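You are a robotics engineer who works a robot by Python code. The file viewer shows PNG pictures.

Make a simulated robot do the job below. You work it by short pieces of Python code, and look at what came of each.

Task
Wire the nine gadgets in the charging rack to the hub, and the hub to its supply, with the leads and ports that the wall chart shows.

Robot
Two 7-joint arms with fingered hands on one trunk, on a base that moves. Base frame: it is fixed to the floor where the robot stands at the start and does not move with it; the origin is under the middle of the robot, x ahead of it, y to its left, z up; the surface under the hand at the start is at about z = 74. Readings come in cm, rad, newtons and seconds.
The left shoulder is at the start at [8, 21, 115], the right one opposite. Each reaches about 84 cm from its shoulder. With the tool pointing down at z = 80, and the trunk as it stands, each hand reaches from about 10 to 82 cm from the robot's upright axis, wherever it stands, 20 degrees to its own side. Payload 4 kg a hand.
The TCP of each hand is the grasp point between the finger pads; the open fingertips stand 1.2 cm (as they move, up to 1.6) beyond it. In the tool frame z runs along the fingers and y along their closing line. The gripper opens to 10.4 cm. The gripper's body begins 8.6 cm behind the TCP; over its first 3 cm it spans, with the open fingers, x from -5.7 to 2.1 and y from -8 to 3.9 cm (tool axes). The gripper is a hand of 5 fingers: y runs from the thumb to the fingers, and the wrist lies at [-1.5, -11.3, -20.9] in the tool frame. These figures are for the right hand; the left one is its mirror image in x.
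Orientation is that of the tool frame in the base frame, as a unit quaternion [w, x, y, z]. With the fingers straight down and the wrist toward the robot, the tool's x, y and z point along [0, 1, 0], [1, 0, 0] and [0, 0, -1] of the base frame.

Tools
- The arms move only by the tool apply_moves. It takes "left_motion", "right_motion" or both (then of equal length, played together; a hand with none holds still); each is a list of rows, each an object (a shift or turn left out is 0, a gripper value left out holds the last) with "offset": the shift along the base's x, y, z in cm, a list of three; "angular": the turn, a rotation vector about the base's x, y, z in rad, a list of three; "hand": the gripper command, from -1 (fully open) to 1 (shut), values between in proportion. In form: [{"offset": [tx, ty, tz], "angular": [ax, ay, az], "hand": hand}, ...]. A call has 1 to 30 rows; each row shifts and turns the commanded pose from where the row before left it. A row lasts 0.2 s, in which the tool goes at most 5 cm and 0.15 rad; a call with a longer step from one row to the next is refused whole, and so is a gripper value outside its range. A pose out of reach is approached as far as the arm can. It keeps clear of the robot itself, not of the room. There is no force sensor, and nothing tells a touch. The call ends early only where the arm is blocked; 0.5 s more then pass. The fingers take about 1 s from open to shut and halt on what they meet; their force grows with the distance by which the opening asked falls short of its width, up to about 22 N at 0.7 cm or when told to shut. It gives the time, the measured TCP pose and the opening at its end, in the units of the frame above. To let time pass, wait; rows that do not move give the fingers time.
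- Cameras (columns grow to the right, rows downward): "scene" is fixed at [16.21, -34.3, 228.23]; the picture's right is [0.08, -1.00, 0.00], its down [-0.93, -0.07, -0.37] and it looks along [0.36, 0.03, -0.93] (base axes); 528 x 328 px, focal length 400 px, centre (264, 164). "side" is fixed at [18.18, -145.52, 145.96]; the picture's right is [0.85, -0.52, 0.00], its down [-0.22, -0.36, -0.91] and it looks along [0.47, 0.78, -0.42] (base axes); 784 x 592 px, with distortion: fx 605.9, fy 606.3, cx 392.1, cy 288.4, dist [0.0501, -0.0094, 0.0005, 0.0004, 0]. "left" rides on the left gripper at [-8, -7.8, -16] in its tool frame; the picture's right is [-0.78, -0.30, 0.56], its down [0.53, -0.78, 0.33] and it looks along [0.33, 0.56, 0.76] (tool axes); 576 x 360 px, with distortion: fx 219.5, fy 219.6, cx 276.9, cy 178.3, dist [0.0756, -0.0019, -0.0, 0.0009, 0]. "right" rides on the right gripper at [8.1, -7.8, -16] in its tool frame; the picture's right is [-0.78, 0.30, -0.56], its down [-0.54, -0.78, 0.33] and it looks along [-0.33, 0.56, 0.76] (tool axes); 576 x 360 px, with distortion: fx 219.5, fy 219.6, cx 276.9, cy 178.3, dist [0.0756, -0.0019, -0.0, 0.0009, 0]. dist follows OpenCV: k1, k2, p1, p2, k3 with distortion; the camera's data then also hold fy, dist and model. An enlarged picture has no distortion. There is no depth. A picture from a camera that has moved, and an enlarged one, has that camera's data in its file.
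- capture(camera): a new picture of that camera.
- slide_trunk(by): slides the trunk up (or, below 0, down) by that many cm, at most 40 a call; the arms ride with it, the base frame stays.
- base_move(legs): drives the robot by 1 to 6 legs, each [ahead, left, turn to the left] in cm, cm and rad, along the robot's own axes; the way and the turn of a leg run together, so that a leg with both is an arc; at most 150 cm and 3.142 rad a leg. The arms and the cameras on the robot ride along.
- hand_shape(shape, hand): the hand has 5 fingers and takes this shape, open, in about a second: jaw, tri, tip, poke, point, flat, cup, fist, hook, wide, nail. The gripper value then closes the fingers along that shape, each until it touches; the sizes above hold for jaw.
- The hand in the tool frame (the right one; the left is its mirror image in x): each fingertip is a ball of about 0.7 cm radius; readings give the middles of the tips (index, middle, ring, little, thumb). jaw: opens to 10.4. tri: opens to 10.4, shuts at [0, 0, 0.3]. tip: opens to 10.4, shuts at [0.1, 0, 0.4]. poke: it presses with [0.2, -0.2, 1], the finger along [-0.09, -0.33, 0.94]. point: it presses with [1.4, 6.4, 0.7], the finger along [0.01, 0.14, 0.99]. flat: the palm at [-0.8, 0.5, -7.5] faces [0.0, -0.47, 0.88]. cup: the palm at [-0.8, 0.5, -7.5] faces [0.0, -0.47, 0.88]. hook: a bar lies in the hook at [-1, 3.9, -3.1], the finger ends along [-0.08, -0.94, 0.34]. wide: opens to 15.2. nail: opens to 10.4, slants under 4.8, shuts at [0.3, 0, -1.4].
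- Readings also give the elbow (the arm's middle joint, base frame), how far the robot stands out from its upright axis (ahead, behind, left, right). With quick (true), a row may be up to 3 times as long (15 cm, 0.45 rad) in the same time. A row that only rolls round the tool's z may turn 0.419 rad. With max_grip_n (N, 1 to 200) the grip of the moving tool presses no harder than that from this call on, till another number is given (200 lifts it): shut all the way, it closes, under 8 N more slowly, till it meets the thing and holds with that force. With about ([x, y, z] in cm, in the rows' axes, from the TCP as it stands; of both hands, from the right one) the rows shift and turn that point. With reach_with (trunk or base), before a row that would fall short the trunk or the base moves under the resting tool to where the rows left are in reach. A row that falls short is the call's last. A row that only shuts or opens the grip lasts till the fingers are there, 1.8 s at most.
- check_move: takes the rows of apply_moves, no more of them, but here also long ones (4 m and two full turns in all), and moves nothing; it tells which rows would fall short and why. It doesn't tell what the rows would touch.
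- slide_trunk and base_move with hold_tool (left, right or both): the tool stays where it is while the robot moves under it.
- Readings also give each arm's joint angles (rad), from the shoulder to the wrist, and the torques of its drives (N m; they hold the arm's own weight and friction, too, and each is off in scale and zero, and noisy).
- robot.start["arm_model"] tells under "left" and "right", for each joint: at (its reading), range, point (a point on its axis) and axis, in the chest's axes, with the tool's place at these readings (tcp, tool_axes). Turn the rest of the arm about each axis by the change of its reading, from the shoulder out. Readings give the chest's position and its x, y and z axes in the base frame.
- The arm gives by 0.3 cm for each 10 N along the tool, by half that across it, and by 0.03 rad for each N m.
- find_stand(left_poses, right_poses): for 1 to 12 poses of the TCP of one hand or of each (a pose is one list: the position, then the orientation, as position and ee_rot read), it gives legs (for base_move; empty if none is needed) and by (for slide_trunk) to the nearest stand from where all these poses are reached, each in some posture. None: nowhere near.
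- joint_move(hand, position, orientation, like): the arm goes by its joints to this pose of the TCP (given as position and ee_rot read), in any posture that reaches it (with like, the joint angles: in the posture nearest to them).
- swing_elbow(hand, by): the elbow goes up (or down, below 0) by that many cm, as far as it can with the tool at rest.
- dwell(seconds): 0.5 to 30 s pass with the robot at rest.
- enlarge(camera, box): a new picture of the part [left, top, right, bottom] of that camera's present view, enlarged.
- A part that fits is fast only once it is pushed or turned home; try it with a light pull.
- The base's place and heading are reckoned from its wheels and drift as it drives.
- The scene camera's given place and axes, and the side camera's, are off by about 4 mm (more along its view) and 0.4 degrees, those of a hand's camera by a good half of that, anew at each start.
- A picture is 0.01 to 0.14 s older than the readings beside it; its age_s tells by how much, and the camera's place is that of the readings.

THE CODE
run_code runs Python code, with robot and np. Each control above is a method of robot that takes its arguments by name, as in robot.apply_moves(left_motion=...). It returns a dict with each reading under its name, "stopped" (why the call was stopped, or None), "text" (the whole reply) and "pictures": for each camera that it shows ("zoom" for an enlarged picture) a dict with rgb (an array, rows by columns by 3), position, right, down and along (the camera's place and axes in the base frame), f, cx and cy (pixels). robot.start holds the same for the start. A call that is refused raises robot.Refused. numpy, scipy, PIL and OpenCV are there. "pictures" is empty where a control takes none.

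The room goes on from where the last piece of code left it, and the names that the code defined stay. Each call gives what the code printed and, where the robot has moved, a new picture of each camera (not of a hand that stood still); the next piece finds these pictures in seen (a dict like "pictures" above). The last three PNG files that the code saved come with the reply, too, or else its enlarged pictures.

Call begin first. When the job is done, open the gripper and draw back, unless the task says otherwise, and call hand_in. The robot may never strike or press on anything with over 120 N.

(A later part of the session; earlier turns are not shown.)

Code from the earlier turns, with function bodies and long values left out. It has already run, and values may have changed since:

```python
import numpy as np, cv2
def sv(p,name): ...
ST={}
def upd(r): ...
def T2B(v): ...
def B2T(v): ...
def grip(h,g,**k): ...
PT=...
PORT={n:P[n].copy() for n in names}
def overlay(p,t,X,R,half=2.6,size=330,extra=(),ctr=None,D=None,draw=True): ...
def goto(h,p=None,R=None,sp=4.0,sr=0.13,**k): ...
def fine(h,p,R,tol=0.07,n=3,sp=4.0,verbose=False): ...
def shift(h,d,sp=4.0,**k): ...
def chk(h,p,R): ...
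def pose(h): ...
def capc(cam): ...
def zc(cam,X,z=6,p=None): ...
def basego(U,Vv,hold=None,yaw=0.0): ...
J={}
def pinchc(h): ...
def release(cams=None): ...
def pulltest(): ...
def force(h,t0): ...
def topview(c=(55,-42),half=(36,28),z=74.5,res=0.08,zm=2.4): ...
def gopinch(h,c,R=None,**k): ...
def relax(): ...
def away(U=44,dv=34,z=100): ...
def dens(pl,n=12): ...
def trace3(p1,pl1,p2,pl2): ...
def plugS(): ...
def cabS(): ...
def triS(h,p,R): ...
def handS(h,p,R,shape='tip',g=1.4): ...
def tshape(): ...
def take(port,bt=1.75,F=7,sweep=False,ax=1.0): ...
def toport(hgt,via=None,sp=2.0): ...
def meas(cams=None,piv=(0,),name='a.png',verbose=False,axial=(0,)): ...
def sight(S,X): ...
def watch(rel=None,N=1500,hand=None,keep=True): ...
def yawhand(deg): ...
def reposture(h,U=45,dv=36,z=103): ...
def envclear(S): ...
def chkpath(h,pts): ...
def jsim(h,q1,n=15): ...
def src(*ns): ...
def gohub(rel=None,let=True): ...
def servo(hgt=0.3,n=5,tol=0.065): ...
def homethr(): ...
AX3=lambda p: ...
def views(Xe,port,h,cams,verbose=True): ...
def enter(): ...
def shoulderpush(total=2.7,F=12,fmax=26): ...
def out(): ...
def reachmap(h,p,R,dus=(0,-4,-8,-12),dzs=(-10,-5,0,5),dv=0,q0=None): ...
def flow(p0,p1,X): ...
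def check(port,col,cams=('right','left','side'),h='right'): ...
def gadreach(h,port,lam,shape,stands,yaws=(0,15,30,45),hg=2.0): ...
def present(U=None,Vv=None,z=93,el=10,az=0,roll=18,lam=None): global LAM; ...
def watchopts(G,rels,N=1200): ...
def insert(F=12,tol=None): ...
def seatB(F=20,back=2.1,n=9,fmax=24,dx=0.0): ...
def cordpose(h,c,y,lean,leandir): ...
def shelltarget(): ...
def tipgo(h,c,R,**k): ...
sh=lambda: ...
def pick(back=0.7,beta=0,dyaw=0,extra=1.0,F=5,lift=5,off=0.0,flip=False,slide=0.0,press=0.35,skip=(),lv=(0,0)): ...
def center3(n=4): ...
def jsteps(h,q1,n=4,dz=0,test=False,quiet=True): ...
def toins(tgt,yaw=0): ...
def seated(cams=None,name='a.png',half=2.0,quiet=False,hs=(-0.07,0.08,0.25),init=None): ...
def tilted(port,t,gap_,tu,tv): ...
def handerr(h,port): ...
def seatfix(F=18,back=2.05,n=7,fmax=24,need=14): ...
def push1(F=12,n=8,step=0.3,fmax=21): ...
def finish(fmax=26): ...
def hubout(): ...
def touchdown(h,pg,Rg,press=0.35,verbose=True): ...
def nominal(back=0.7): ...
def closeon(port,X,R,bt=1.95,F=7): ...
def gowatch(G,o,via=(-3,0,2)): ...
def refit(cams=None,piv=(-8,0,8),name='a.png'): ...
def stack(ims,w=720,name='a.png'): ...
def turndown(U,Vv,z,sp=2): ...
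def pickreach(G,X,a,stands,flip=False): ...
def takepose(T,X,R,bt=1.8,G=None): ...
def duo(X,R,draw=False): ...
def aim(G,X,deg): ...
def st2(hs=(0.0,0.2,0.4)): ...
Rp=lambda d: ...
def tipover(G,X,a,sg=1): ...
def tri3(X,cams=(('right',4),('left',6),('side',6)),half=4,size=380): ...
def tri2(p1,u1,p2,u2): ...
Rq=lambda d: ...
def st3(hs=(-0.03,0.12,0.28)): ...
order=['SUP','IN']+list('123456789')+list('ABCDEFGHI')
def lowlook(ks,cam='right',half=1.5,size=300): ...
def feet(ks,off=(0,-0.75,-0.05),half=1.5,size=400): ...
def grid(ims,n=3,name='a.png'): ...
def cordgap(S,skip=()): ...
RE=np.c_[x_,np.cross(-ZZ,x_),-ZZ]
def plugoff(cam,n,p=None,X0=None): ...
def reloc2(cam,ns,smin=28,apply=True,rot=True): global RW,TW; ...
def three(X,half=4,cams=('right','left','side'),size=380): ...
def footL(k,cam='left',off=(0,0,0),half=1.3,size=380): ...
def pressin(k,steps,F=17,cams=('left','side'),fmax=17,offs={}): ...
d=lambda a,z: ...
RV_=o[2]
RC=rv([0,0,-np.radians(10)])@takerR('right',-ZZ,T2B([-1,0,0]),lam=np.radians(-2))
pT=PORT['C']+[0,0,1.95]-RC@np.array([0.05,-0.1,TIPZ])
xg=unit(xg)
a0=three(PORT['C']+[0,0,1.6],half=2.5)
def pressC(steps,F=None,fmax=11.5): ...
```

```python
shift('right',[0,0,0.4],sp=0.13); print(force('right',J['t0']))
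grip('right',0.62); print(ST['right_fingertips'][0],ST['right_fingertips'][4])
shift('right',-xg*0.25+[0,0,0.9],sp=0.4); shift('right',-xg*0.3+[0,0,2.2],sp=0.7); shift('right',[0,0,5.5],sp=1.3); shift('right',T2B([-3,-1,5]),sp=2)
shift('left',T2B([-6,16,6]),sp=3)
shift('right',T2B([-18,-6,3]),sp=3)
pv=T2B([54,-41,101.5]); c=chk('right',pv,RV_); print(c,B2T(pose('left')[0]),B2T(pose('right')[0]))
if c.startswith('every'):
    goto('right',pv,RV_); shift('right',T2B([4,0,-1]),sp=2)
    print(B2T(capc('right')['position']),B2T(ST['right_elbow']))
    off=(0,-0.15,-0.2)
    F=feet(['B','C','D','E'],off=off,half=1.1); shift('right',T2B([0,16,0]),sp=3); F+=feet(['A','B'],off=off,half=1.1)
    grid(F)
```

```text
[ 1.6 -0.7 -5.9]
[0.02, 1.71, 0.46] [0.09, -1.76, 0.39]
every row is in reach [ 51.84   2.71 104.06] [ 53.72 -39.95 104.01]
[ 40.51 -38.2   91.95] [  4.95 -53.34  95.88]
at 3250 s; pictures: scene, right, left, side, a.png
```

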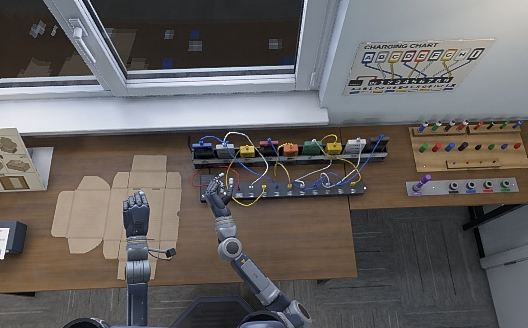

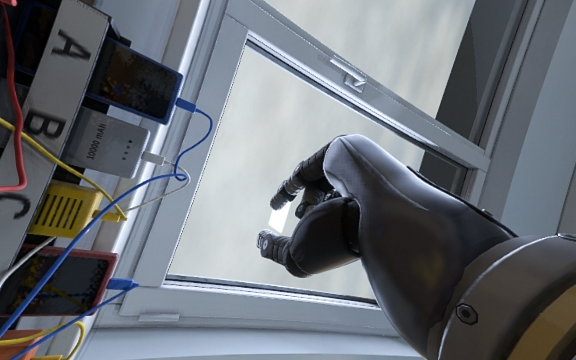

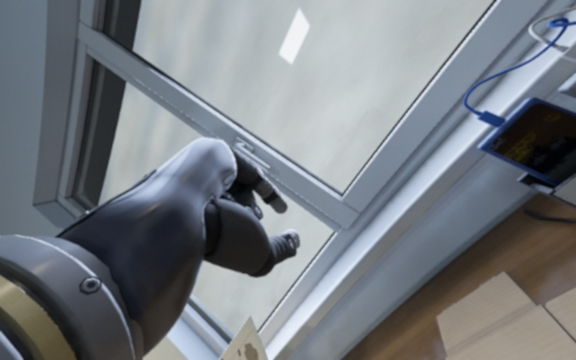

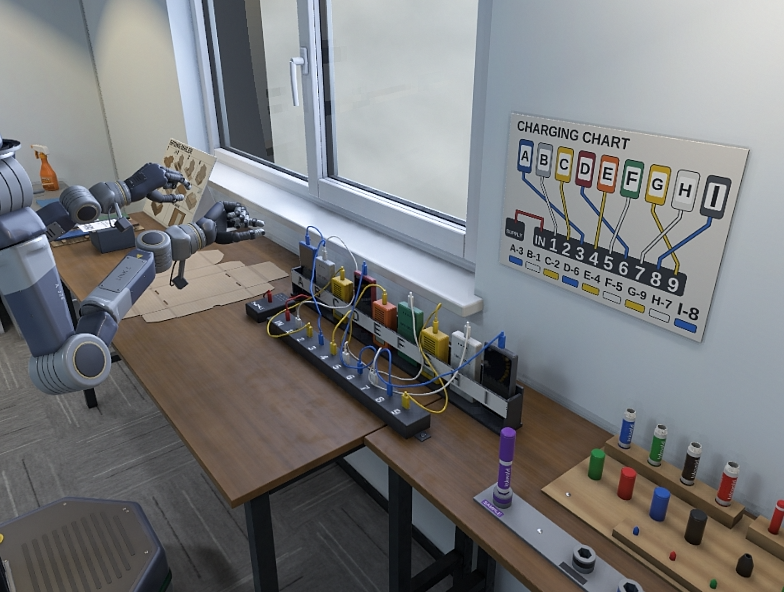

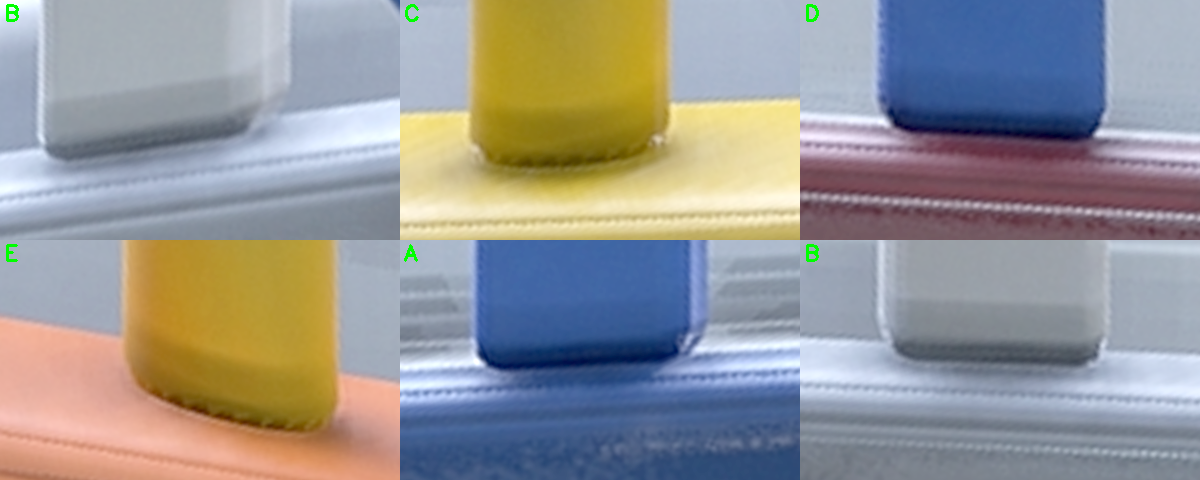

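```python
shift('right',T2B([-3,-12,3]),sp=3)
basego(-28,-15)
grip('right',-1.0); grip('left',-1.0)
upd(robot.dwell(seconds=5))
print(B2T(pose('right')[0]),B2T(pose('left')[0]),ST['right_opening'],ST['left_opening'])
ps0=capc('side'); ims=[]
for k in order:
    q=zc('side',PORT[k]+[0,0,0.6],6,ps0)
    im=overlay(q,PT[k],PORT[k],RE,half=2.4,size=220,ctr=PORT[k]+[0,0,1.0],draw=False).copy()
    cv2.putText(im,k,(4,20),cv2.FONT_HERSHEY_SIMPLEX,0.7,(0,255,0),2); ims.append(im)
sv(np.vstack([np.hstack(ims[i*5:i*5+5]) for i in range(4)]),'a.png')
r=robot.enlarge(camera='scene',box=[185,118,395,222]); sv(cv2.resize(r['pictures']['zoom']['rgb'],None,fx=2,fy=2,interpolation=cv2.INTER_CUBIC),'b.png')
s0=robot.start['pictures']
sv(np.vstack([s0['scene']['rgb'],capc('scene')['rgb']]),'c.png')
```

```text
base [-27.5  -15.27  -0.03] None
[ 26.87 -39.32 103.49] [ 24.31   0.45 104.06] 9.77 9.1
at 3285 s; pictures: scene, right, left, side, a.png, b.png, c.png
```

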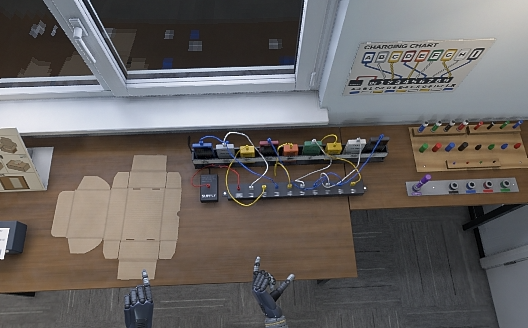

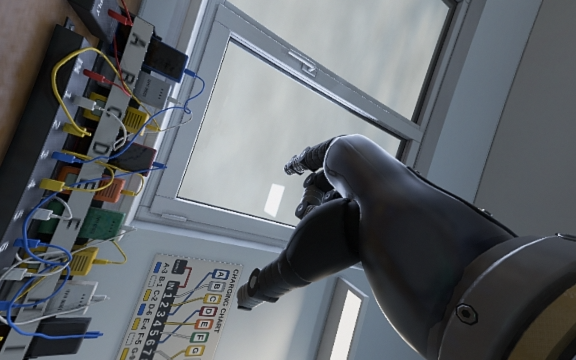

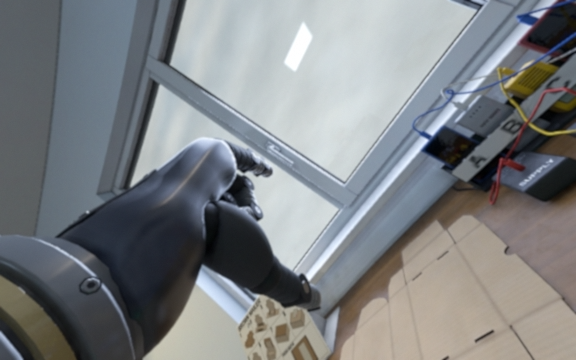

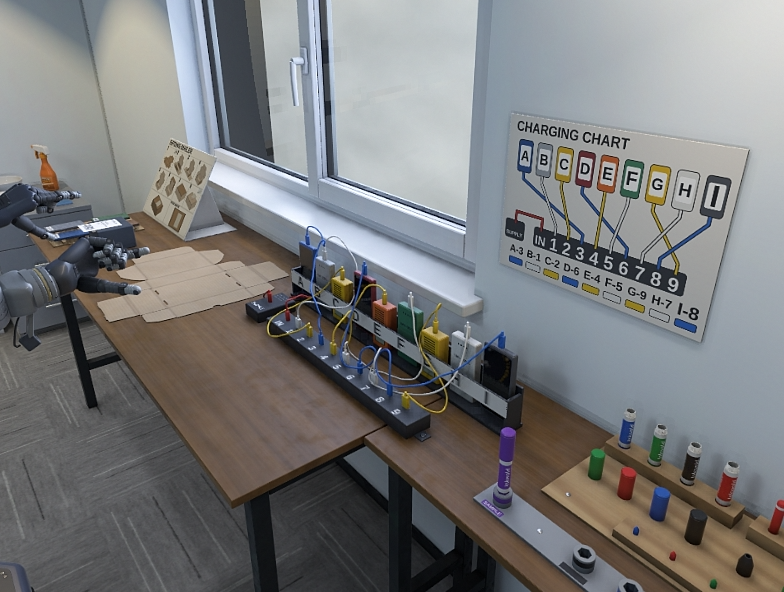

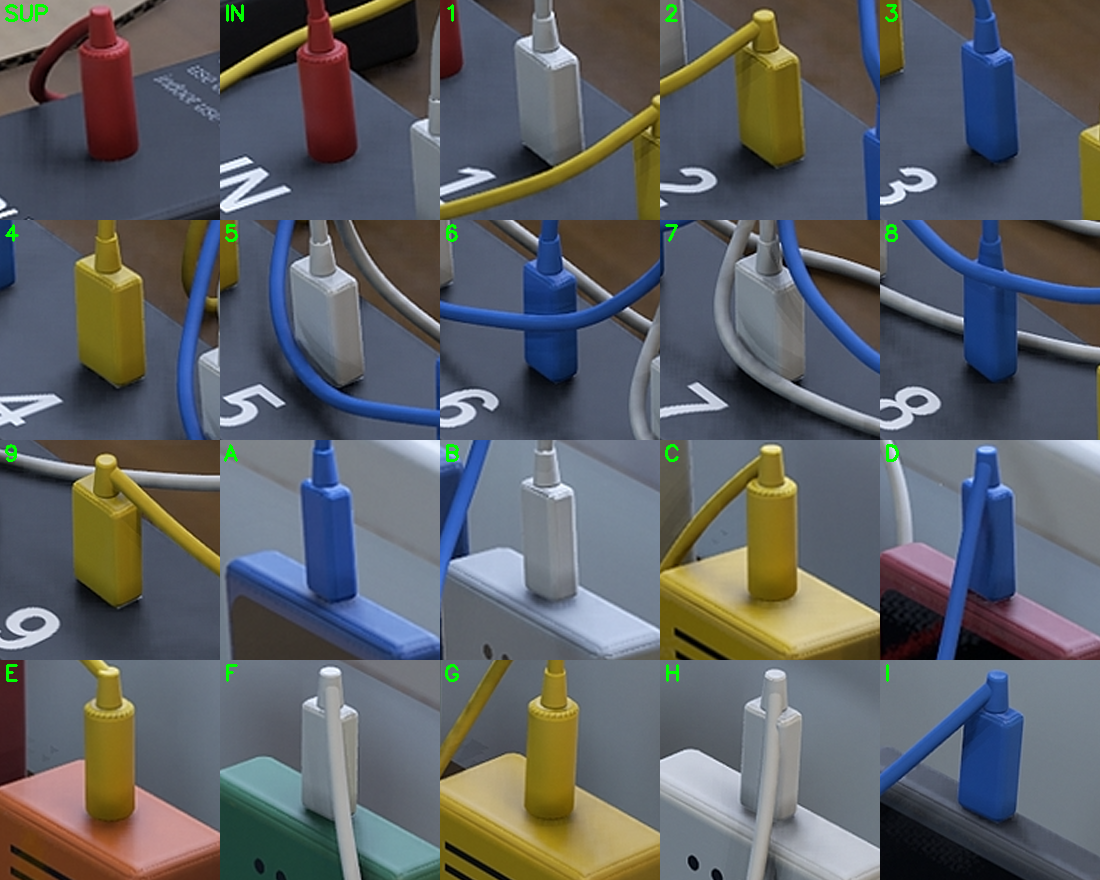

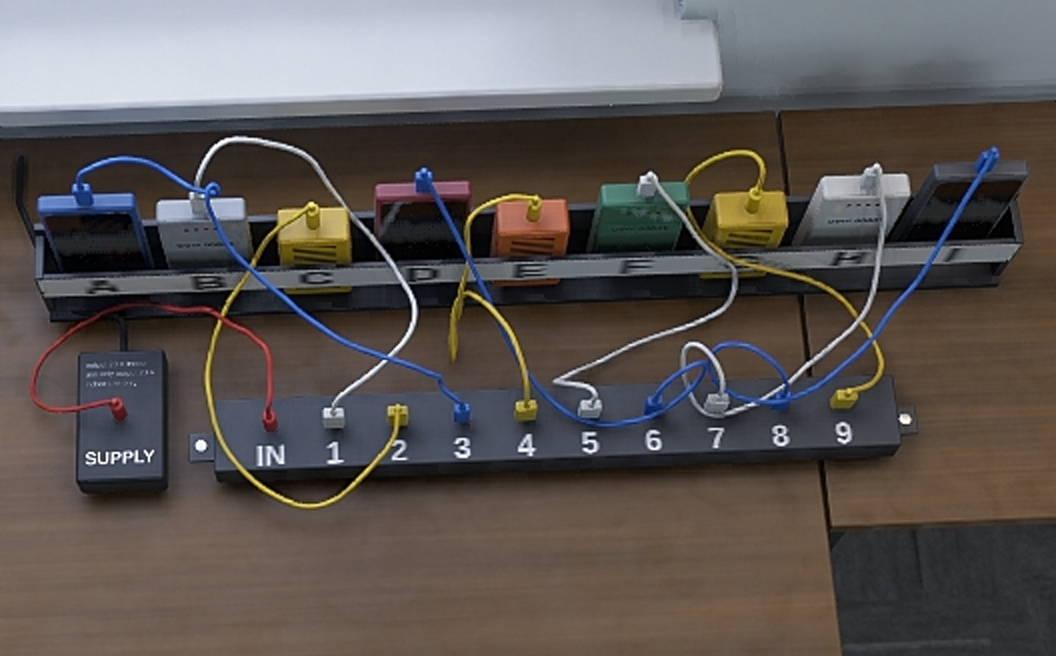

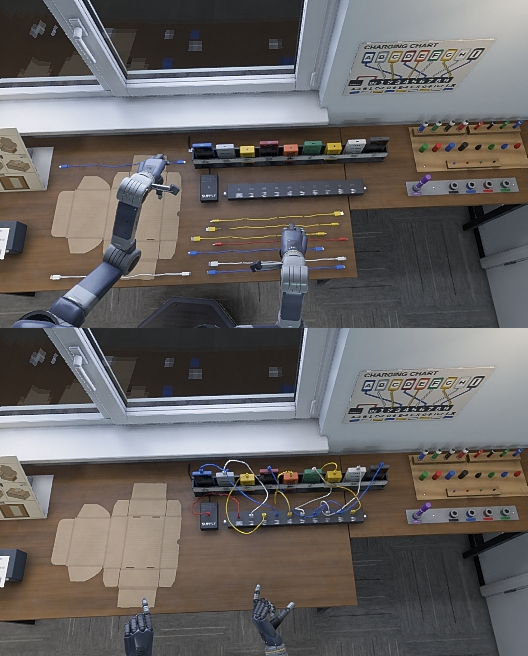

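Request:
hand_in()

```text
Handed in.
```

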